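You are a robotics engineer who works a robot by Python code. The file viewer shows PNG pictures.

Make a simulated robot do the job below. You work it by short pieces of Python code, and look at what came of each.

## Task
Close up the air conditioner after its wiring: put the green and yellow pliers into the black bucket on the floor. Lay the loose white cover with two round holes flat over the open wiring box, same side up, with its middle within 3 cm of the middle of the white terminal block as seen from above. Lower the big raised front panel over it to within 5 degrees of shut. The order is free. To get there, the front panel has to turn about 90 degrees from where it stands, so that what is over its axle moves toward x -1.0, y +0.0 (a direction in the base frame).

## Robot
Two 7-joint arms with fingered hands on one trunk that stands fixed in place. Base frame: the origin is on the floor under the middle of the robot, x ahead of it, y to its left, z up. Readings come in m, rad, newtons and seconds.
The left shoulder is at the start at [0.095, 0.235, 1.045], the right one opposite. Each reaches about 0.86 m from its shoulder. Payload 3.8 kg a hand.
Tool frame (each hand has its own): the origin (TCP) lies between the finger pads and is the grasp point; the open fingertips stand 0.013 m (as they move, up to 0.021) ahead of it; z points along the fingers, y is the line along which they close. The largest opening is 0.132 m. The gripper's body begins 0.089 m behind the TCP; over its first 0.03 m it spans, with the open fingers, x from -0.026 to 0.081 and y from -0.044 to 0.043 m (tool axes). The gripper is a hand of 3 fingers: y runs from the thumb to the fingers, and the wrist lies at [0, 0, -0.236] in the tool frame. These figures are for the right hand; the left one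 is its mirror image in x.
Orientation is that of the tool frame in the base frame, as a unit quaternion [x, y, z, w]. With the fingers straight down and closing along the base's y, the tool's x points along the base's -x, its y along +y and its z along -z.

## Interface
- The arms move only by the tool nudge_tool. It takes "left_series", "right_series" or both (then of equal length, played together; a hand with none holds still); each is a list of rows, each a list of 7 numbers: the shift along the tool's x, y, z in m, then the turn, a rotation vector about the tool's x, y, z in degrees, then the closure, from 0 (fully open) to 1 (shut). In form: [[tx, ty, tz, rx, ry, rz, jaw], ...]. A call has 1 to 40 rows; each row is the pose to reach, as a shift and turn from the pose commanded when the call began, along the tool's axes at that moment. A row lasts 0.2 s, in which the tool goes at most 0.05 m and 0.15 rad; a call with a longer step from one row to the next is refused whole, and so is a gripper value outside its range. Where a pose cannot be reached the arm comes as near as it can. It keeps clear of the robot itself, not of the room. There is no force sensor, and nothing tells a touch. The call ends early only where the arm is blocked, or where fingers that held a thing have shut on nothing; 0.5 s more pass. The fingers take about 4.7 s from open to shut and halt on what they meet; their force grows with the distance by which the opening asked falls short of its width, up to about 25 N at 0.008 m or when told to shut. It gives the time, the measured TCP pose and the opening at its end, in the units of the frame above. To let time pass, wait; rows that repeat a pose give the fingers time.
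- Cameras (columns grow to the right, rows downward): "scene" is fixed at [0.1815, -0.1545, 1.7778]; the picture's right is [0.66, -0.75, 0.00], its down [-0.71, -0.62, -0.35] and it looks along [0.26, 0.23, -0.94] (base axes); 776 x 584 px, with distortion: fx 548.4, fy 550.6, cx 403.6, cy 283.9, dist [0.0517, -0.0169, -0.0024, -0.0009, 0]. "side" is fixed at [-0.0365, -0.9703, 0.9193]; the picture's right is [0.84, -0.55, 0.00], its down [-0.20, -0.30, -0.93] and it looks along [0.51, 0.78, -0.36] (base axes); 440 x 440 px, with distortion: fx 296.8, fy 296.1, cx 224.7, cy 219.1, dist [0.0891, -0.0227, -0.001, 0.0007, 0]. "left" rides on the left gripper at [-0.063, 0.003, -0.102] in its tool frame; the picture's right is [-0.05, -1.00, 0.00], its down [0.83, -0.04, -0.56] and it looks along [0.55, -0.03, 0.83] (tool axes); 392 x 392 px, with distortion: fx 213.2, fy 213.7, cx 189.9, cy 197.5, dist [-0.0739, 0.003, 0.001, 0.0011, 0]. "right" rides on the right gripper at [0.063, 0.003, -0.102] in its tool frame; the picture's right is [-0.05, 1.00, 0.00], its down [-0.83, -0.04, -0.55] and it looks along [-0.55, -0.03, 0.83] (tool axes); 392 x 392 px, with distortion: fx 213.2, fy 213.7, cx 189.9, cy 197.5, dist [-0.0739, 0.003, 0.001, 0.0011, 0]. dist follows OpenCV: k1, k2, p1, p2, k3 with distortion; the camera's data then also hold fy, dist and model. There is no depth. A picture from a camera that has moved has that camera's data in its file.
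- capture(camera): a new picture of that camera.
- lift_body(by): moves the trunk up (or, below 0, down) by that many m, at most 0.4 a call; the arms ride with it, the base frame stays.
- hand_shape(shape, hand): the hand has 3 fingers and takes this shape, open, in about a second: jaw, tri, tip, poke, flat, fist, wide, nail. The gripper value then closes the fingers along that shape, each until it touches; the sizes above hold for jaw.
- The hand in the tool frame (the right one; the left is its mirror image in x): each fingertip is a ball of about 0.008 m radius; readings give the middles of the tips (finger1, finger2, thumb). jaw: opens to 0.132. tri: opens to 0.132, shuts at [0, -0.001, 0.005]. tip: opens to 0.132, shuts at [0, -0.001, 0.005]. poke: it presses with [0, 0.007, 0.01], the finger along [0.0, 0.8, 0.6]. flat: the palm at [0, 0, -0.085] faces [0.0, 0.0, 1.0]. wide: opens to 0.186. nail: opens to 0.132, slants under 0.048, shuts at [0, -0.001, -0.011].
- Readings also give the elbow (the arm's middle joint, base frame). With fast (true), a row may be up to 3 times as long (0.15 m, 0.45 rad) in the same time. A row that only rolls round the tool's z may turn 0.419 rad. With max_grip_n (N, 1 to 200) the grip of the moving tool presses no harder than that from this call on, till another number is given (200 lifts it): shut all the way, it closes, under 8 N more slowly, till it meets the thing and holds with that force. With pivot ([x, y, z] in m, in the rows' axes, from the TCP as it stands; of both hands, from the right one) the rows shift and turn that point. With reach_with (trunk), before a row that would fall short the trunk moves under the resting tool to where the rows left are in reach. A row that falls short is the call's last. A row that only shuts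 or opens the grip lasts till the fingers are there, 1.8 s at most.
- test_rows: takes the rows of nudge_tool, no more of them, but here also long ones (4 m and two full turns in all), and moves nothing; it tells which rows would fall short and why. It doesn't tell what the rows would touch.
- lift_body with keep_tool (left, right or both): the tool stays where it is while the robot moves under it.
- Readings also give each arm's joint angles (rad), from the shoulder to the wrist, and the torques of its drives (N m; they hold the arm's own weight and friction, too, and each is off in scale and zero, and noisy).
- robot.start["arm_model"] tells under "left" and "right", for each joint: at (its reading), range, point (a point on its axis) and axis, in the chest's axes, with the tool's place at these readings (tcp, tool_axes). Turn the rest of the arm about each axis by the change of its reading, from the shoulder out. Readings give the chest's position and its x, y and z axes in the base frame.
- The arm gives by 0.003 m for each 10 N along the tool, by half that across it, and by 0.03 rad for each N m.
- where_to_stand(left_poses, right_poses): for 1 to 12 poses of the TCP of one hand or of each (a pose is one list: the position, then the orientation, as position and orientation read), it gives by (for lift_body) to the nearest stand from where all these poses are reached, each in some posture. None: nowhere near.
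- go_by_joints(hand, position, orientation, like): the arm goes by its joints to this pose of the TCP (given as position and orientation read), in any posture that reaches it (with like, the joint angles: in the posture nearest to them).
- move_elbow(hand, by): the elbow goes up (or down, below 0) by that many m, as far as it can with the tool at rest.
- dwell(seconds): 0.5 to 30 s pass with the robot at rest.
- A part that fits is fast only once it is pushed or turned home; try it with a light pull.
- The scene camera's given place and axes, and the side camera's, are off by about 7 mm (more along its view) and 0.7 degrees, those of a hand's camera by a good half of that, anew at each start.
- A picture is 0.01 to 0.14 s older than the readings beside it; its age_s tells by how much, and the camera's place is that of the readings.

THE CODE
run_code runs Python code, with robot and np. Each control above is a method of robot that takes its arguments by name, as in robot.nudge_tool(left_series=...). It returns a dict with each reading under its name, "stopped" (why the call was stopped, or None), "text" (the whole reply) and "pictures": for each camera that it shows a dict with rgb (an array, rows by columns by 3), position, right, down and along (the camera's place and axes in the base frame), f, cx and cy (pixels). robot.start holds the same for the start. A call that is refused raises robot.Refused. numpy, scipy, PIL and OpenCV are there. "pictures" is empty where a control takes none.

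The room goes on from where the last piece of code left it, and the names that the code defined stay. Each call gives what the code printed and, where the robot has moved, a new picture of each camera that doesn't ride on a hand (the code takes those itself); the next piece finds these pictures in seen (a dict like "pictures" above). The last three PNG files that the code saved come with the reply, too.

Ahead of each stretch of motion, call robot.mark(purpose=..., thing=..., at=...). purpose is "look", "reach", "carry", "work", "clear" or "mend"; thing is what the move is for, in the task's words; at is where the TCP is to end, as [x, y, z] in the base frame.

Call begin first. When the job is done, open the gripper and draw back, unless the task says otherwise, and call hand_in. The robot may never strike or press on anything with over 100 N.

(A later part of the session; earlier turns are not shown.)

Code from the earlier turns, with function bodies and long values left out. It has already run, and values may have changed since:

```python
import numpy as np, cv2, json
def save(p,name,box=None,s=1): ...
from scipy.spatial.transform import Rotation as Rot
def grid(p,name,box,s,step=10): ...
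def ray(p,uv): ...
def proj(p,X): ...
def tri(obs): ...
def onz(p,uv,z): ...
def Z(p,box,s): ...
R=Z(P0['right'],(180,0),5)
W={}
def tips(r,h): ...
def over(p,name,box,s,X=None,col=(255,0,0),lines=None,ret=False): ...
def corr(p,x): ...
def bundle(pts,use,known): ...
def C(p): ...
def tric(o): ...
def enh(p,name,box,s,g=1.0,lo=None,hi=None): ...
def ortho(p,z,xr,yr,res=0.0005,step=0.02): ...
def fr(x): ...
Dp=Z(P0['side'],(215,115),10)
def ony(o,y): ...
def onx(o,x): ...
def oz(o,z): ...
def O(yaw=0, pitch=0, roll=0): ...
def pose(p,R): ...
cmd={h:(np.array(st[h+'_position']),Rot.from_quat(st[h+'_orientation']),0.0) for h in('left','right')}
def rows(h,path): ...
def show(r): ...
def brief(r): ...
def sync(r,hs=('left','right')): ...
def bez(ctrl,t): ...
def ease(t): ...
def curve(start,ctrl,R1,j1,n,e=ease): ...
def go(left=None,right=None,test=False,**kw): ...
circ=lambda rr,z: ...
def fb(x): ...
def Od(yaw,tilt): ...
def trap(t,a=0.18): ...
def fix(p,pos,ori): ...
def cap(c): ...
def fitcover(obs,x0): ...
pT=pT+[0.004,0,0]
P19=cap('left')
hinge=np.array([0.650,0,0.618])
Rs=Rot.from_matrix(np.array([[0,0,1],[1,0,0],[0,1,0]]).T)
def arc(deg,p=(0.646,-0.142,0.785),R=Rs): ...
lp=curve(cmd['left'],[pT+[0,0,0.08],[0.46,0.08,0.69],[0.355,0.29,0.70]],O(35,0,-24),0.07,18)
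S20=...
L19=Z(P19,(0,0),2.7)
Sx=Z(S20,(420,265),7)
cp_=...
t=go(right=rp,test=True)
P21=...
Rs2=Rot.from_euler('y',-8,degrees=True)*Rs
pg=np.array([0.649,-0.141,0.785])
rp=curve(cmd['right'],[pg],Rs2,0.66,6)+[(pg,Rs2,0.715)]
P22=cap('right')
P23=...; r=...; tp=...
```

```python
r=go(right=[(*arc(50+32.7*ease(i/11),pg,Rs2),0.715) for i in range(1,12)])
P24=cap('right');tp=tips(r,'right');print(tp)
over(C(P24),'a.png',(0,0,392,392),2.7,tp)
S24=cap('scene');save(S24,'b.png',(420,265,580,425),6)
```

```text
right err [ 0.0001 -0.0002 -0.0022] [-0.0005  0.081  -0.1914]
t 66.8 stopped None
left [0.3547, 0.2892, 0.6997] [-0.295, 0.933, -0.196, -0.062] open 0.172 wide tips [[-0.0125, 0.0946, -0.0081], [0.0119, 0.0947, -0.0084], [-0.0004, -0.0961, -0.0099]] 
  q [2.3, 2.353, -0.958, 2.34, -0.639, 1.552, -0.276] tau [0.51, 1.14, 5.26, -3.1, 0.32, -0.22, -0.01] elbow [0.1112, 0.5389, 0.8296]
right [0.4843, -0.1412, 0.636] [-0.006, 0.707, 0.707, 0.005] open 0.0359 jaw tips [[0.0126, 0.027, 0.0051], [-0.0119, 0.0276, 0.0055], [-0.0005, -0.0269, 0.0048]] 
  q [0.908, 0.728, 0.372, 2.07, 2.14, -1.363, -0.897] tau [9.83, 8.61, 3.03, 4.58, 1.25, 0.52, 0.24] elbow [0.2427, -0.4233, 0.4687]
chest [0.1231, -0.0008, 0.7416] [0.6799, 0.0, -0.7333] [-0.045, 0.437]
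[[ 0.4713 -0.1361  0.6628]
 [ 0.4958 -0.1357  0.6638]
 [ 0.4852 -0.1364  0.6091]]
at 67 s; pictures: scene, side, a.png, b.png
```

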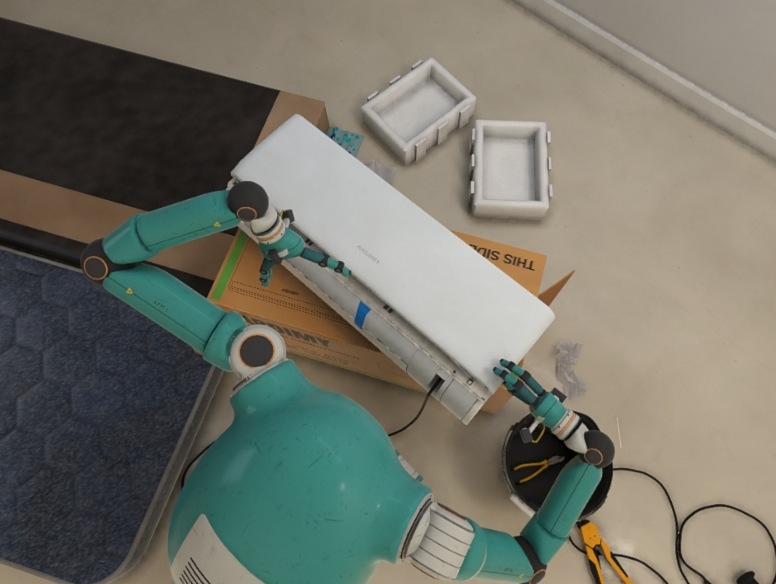

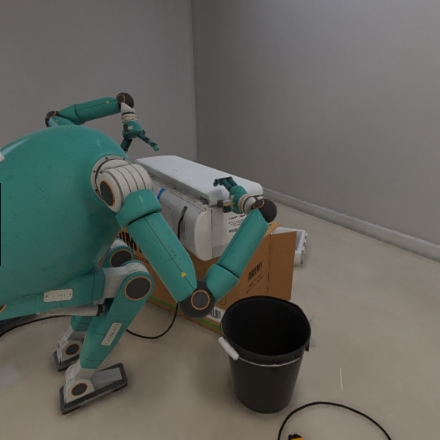

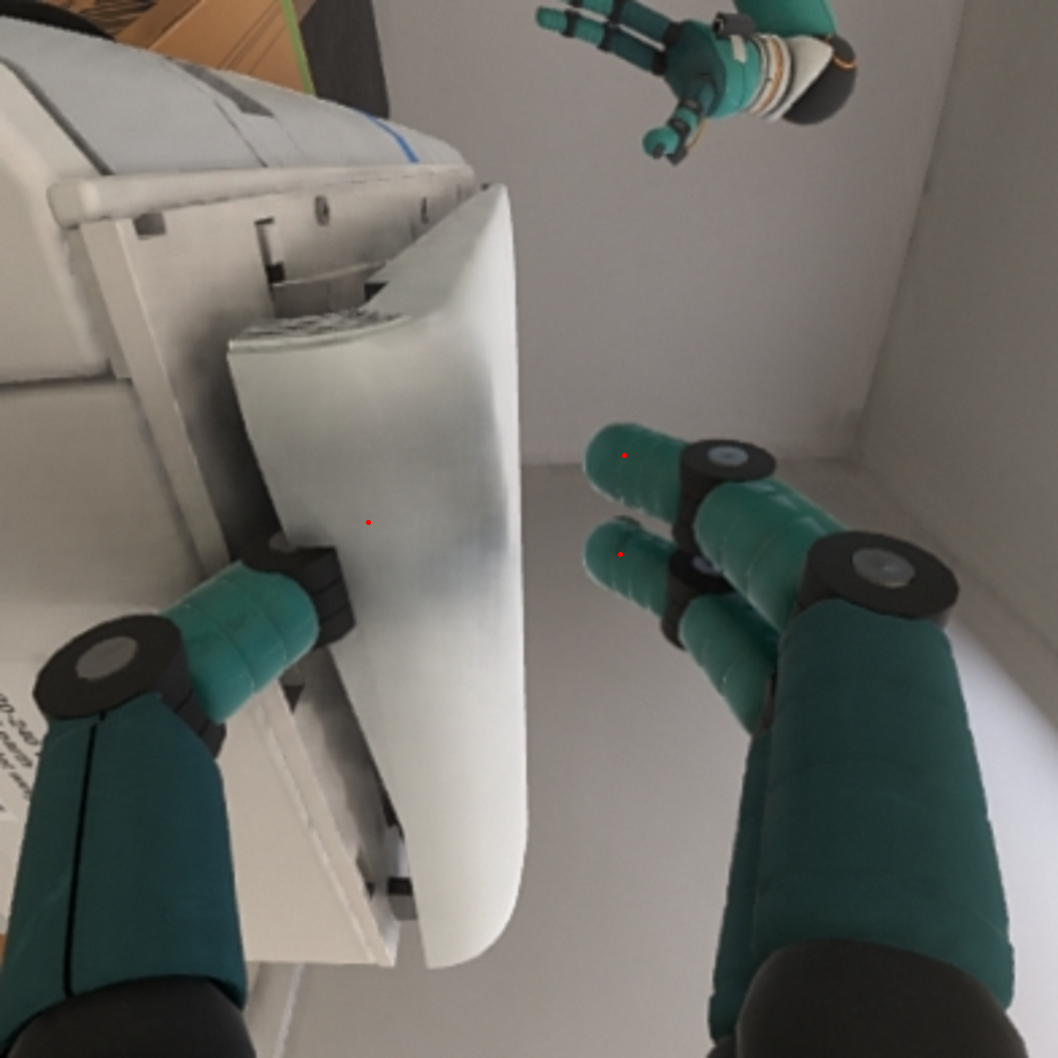

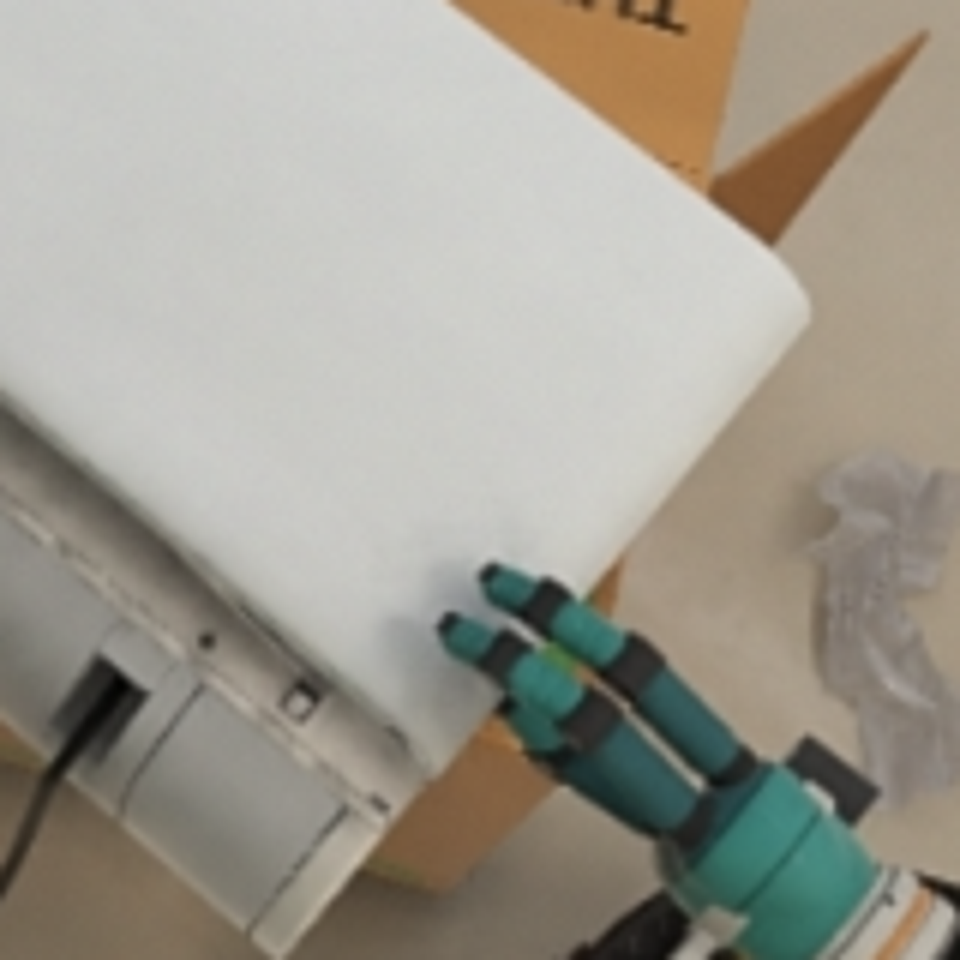

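```python
def pang(p,q):
    X=ony(Z(p,(0,0),2.7)(*q),-0.158);d=X-hinge;return X,np.degrees(np.arctan2(-d[0],d[2])),np.hypot(d[0],d[2])
print(pang(P21,(402,294)),pang(P22,(358,353)),pang(P23,(209,347)),pang(P24,(228,350)),sep='\n')
p0,R0_,_=cmd['right']
robot.mark(purpose='clear',thing='big raised front panel',at=[0.484,-0.24,0.637])
rp=[(p0+[0,-dy,dz],R0_,j) for dy,dz,j in((0.003,0,0.715),(0.008,-0.001,0.715),(0.014,-0.0025,0.715),(0.020,-0.004,0.715),(0.027,-0.005,0.715),(0.036,-0.005,0.715),(0.05,-0.004,0.68),(0.068,-0.003,0.64),(0.085,-0.002,0.60),(0.096,-0.001,0.56),(0.10,-0.001,0.52))]
r=go(right=rp)
P25=cap('right');tp=tips(r,'right');print(tp)
over(C(P25),'a.png',(0,0,392,392),2.7,tp)
S25=cap('scene');save(S25,'b.png',(420,265,580,425),6)
```

```text
(array([ 0.627 , -0.158 ,  0.8231]), np.float64(6.40414844825751), np.float64(0.206358040378373))
(array([ 0.6262, -0.158 ,  0.8235]), np.float64(6.6055431259638135), np.float64(0.20688497017771593))
(array([ 0.4653, -0.158 ,  0.7157]), np.float64(62.12548119996689), np.float64(0.2089045849271572))
(array([ 0.4416, -0.158 ,  0.6003]), np.float64(94.86017475029084), np.float64(0.2091091171447685))
right err [-0.0003  0.0003 -0.0023] [ 0.1616  0.082  -0.1914]
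t 69.4 stopped None
left [0.3546, 0.2892, 0.6997] [-0.295, 0.933, -0.196, -0.062] open 0.172 wide tips [[-0.0125, 0.0946, -0.0081], [0.0119, 0.0947, -0.0084], [-0.0004, -0.0961, -0.0099]] 
  q [2.3, 2.353, -0.958, 2.34, -0.639, 1.552, -0.276] tau [0.34, 0.61, 5.71, -2.97, 0.27, -0.2, 0.02] elbow [0.1112, 0.5389, 0.8296]
right [0.4839, -0.2407, 0.6349] [-0.006, 0.708, 0.706, 0.005] open 0.0614 jaw tips [[0.0118, 0.0394, 0.0051], [-0.0114, 0.0388, 0.005], [0.0004, -0.0404, 0.0037]] 
  q [0.845, 0.812, 0.571, 1.869, 2.307, -1.588, -0.991] tau [7.86, 11.36, 3.19, 5.33, 1.3, 0.43, 0.26] elbow [0.2273, -0.4533, 0.4871]
chest [0.1231, -0.0008, 0.7416] [0.6799, 0.0, -0.7333] [-0.045, 0.437]
[[ 0.4715 -0.2355  0.6741]
 [ 0.4947 -0.2356  0.6739]
 [ 0.4841 -0.2371  0.5945]]
at 69 s; pictures: scene, side, a.png, b.png
```

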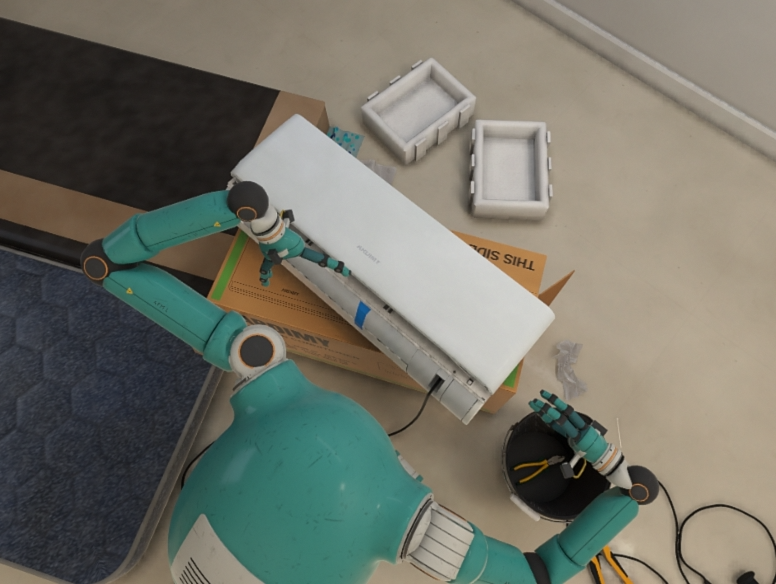

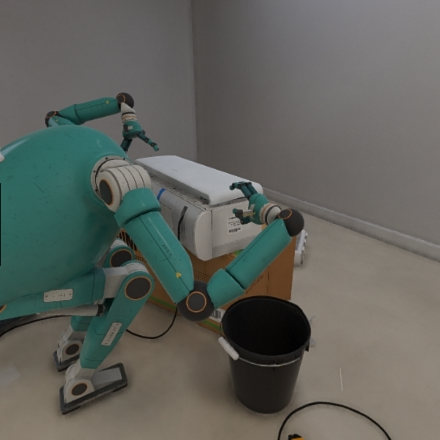

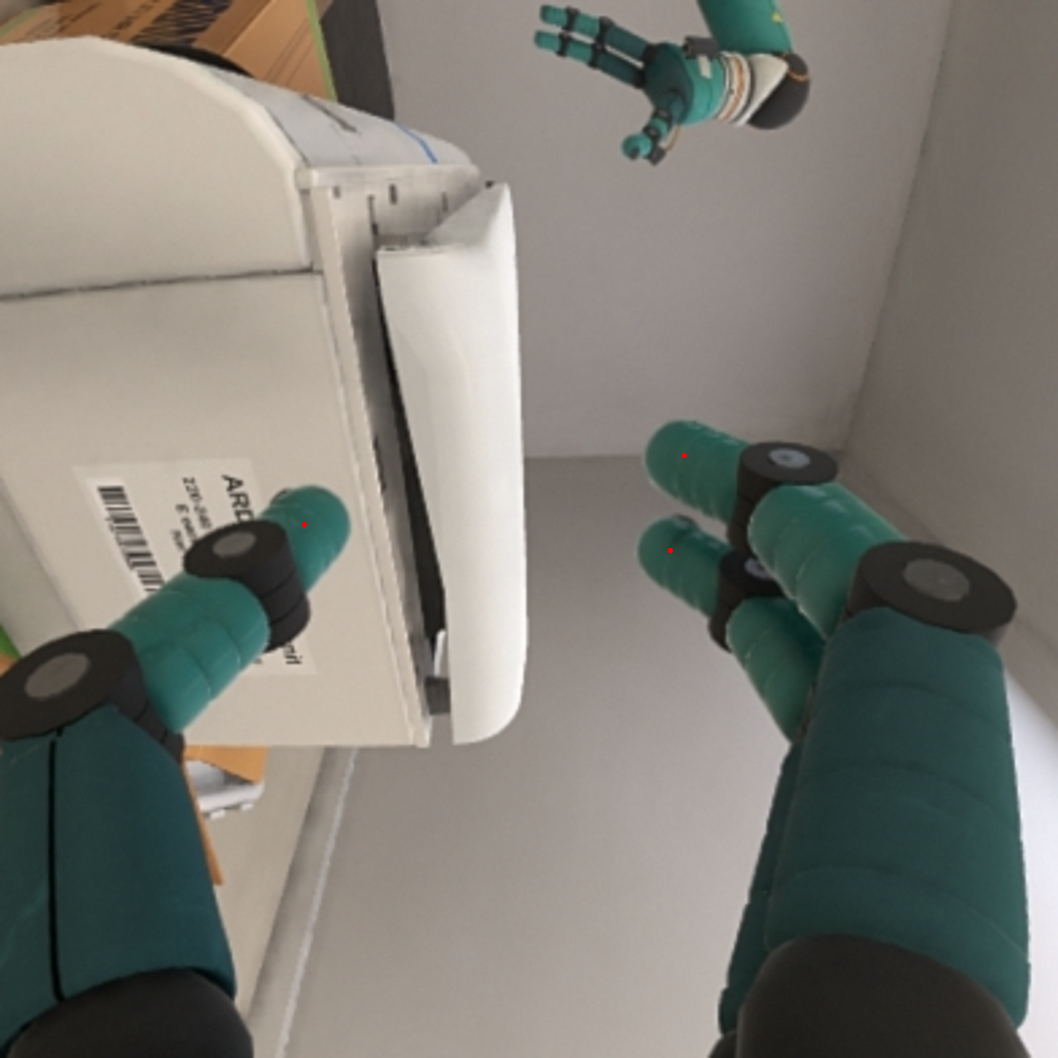

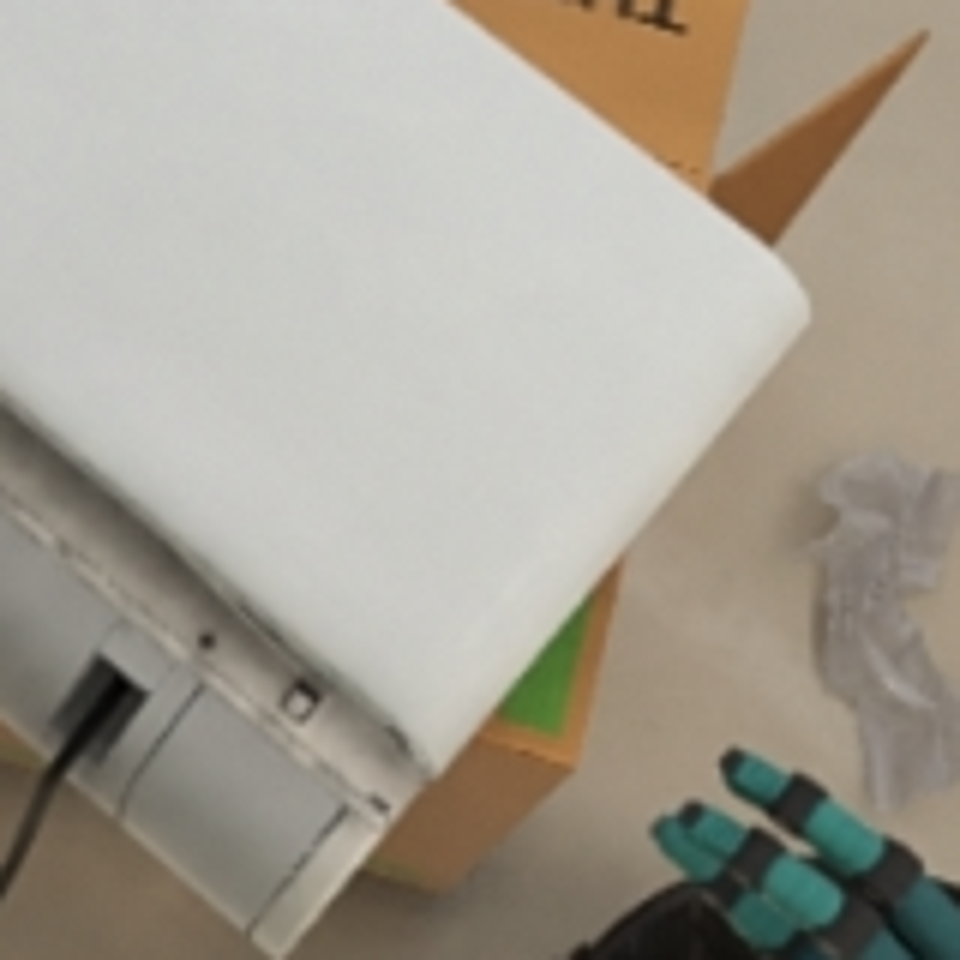

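```python
z=lambda p:Z(p,(0,0),2.7)
A,e=tric([z(P21)(402,294),z(P22)(358,353),Dp(418,170),R(112,933)]);print(A,e)
B,e=tric([z(P24)(228,350),z(P25)(377,253),Z(S25,(420,265),6)(432,782)]);print(B,e)
A2=ony(z(P22)(427,967),A[1]);B2=ony(z(P25)(454,744),B[1]);print(A2,B2)
ang=lambda d:np.degrees(np.arctan2(-d[0],d[2]))
print('turn by chord',ang(B-B2)-ang(A-A2),'by hinge',ang(B-hinge)-ang(A-hinge))
print('frame top edge',ony(z(P25)(333,272),-0.157),ony(z(P24)(177,400),-0.157))
enh(P25,'a.png',(115,55,205,275),4.8,0.6,0,220)
enh(P24,'b.png',(70,70,170,150),10,0.8,0,220)
```

```text
[ 0.6264 -0.1578  0.825 ] [array([-1.3, -3.3]), array([ 0.5, -3.9]), array([0.3, 1. ]), array([ 0.2, -0.3])]
[ 0.4408 -0.1593  0.601 ] [array([-0.2, -1.4]), array([-0.1,  0. ]), array([ 0.2, -0.2])]
[ 0.6361 -0.1578  0.5938] [ 0.6647 -0.1593  0.6026]
turn by chord 88.01197272923646 by hinge 88.14754032171606
frame top edge [ 0.4456 -0.157   0.5866] [ 0.4491 -0.157   0.5893]
at 69 s; pictures: a.png, b.png
```

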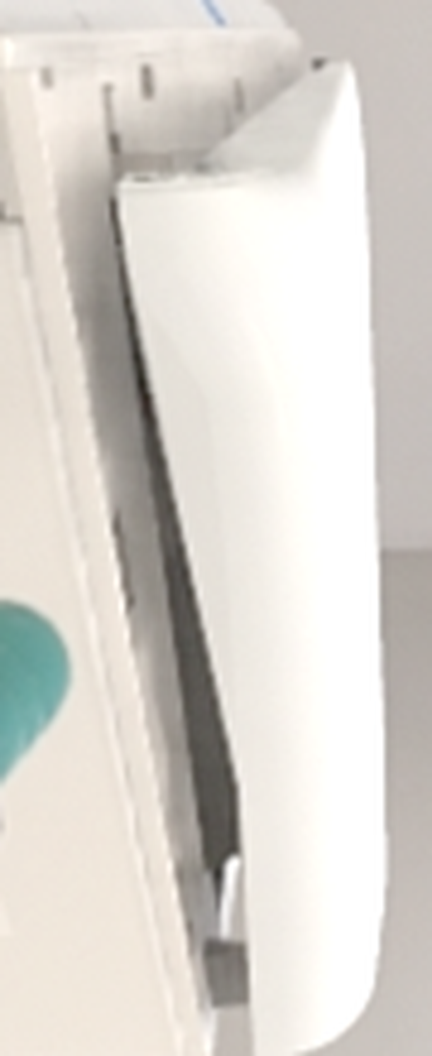

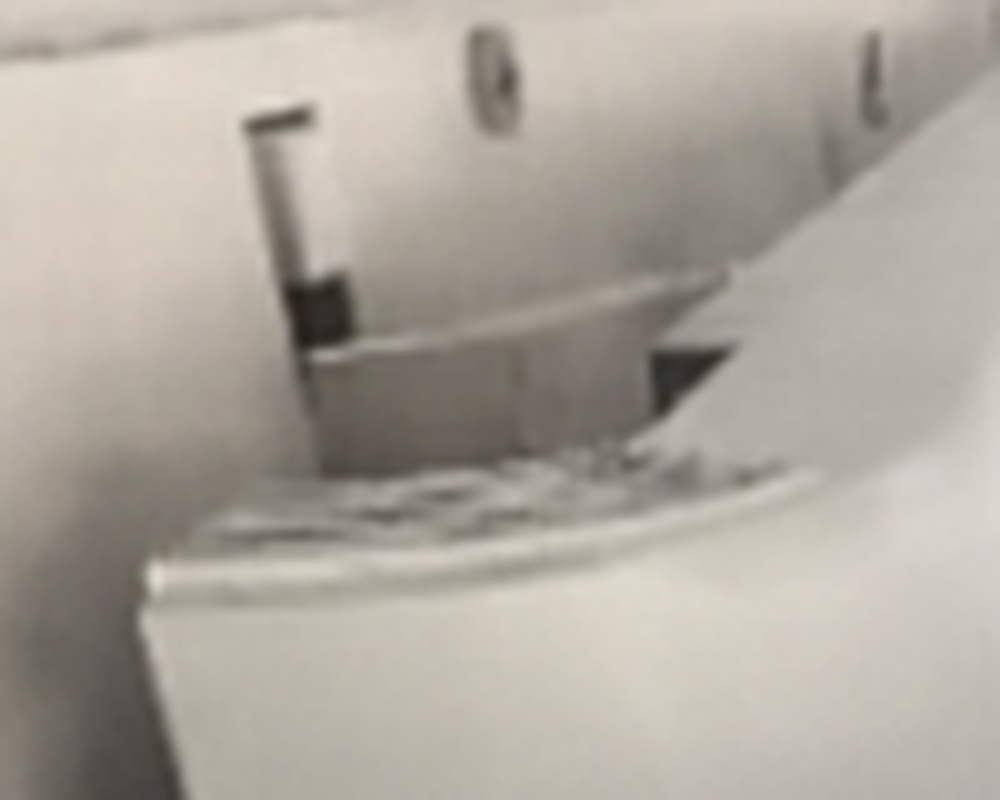

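```python
p0,R0_,_=cmd['right']
robot.mark(purpose='clear',thing='big raised front panel',at=[0.474,-0.29,0.66])
rp=curve(cmd['right'],[[0.474,-0.29,0.66]],R0_,0.0,11)
r=go(right=rp)
S26=cap('scene');save(S26,'a.png',(420,265,680,525),4)
```

```text
right err [ 0.0011  0.0009 -0.0006] [ 0.1616  0.082  -0.1914]
t 71.9 stopped None
left [0.3546, 0.2892, 0.6997] [-0.295, 0.933, -0.196, -0.062] open 0.172 wide tips [[-0.0125, 0.0946, -0.0081], [0.0119, 0.0947, -0.0084], [-0.0004, -0.0961, -0.0099]] 
  q [2.3, 2.353, -0.958, 2.34, -0.639, 1.552, -0.276] tau [0.72, 0.67, 5.2, -3.65, 0.28, -0.25, 0.05] elbow [0.1112, 0.5389, 0.8296]
right [0.4751, -0.2891, 0.6594] [-0.006, 0.708, 0.706, 0.005] open 0.1311 jaw tips [[0.0123, 0.0737, 0.0052], [-0.0114, 0.074, 0.0051], [0.0002, -0.0747, 0.0045]] 
  q [0.831, 0.885, 0.681, 1.787, 2.4, -1.681, -0.969] tau [6.16, 11.98, 2.93, 4.97, 1.17, 0.47, 0.22] elbow [0.2227, -0.4733, 0.5061]
chest [0.123, -0.0008, 0.7416] [0.68, 0.0, -0.7333] [-0.045, 0.437]
at 72 s; pictures: scene, side, a.png
```

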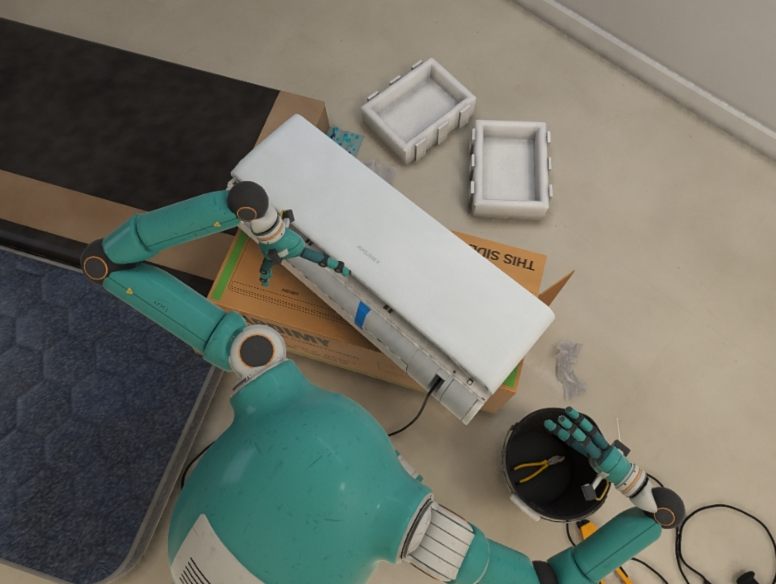

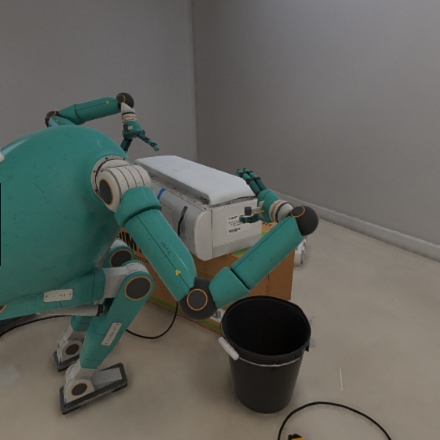

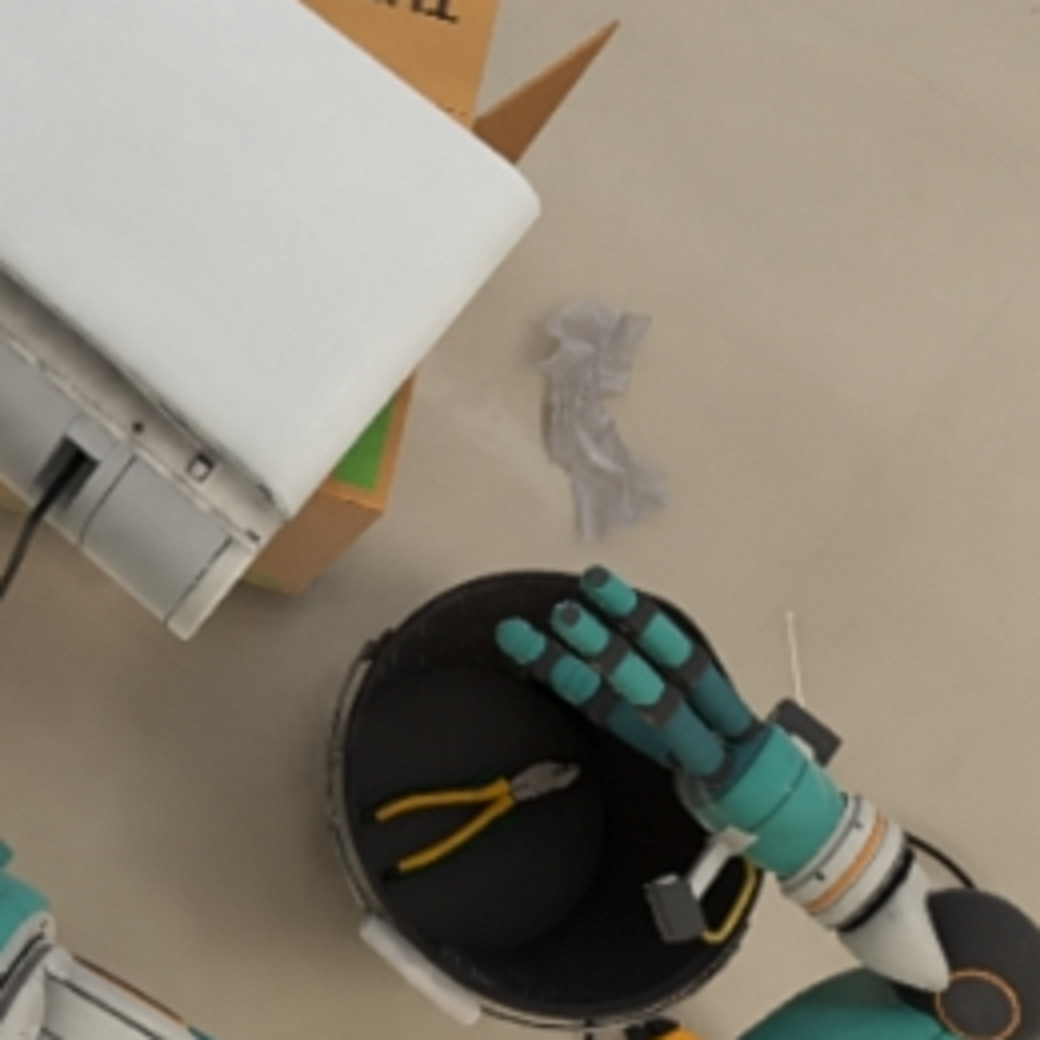

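Request:
hand_in()

```text
Handed in.
```

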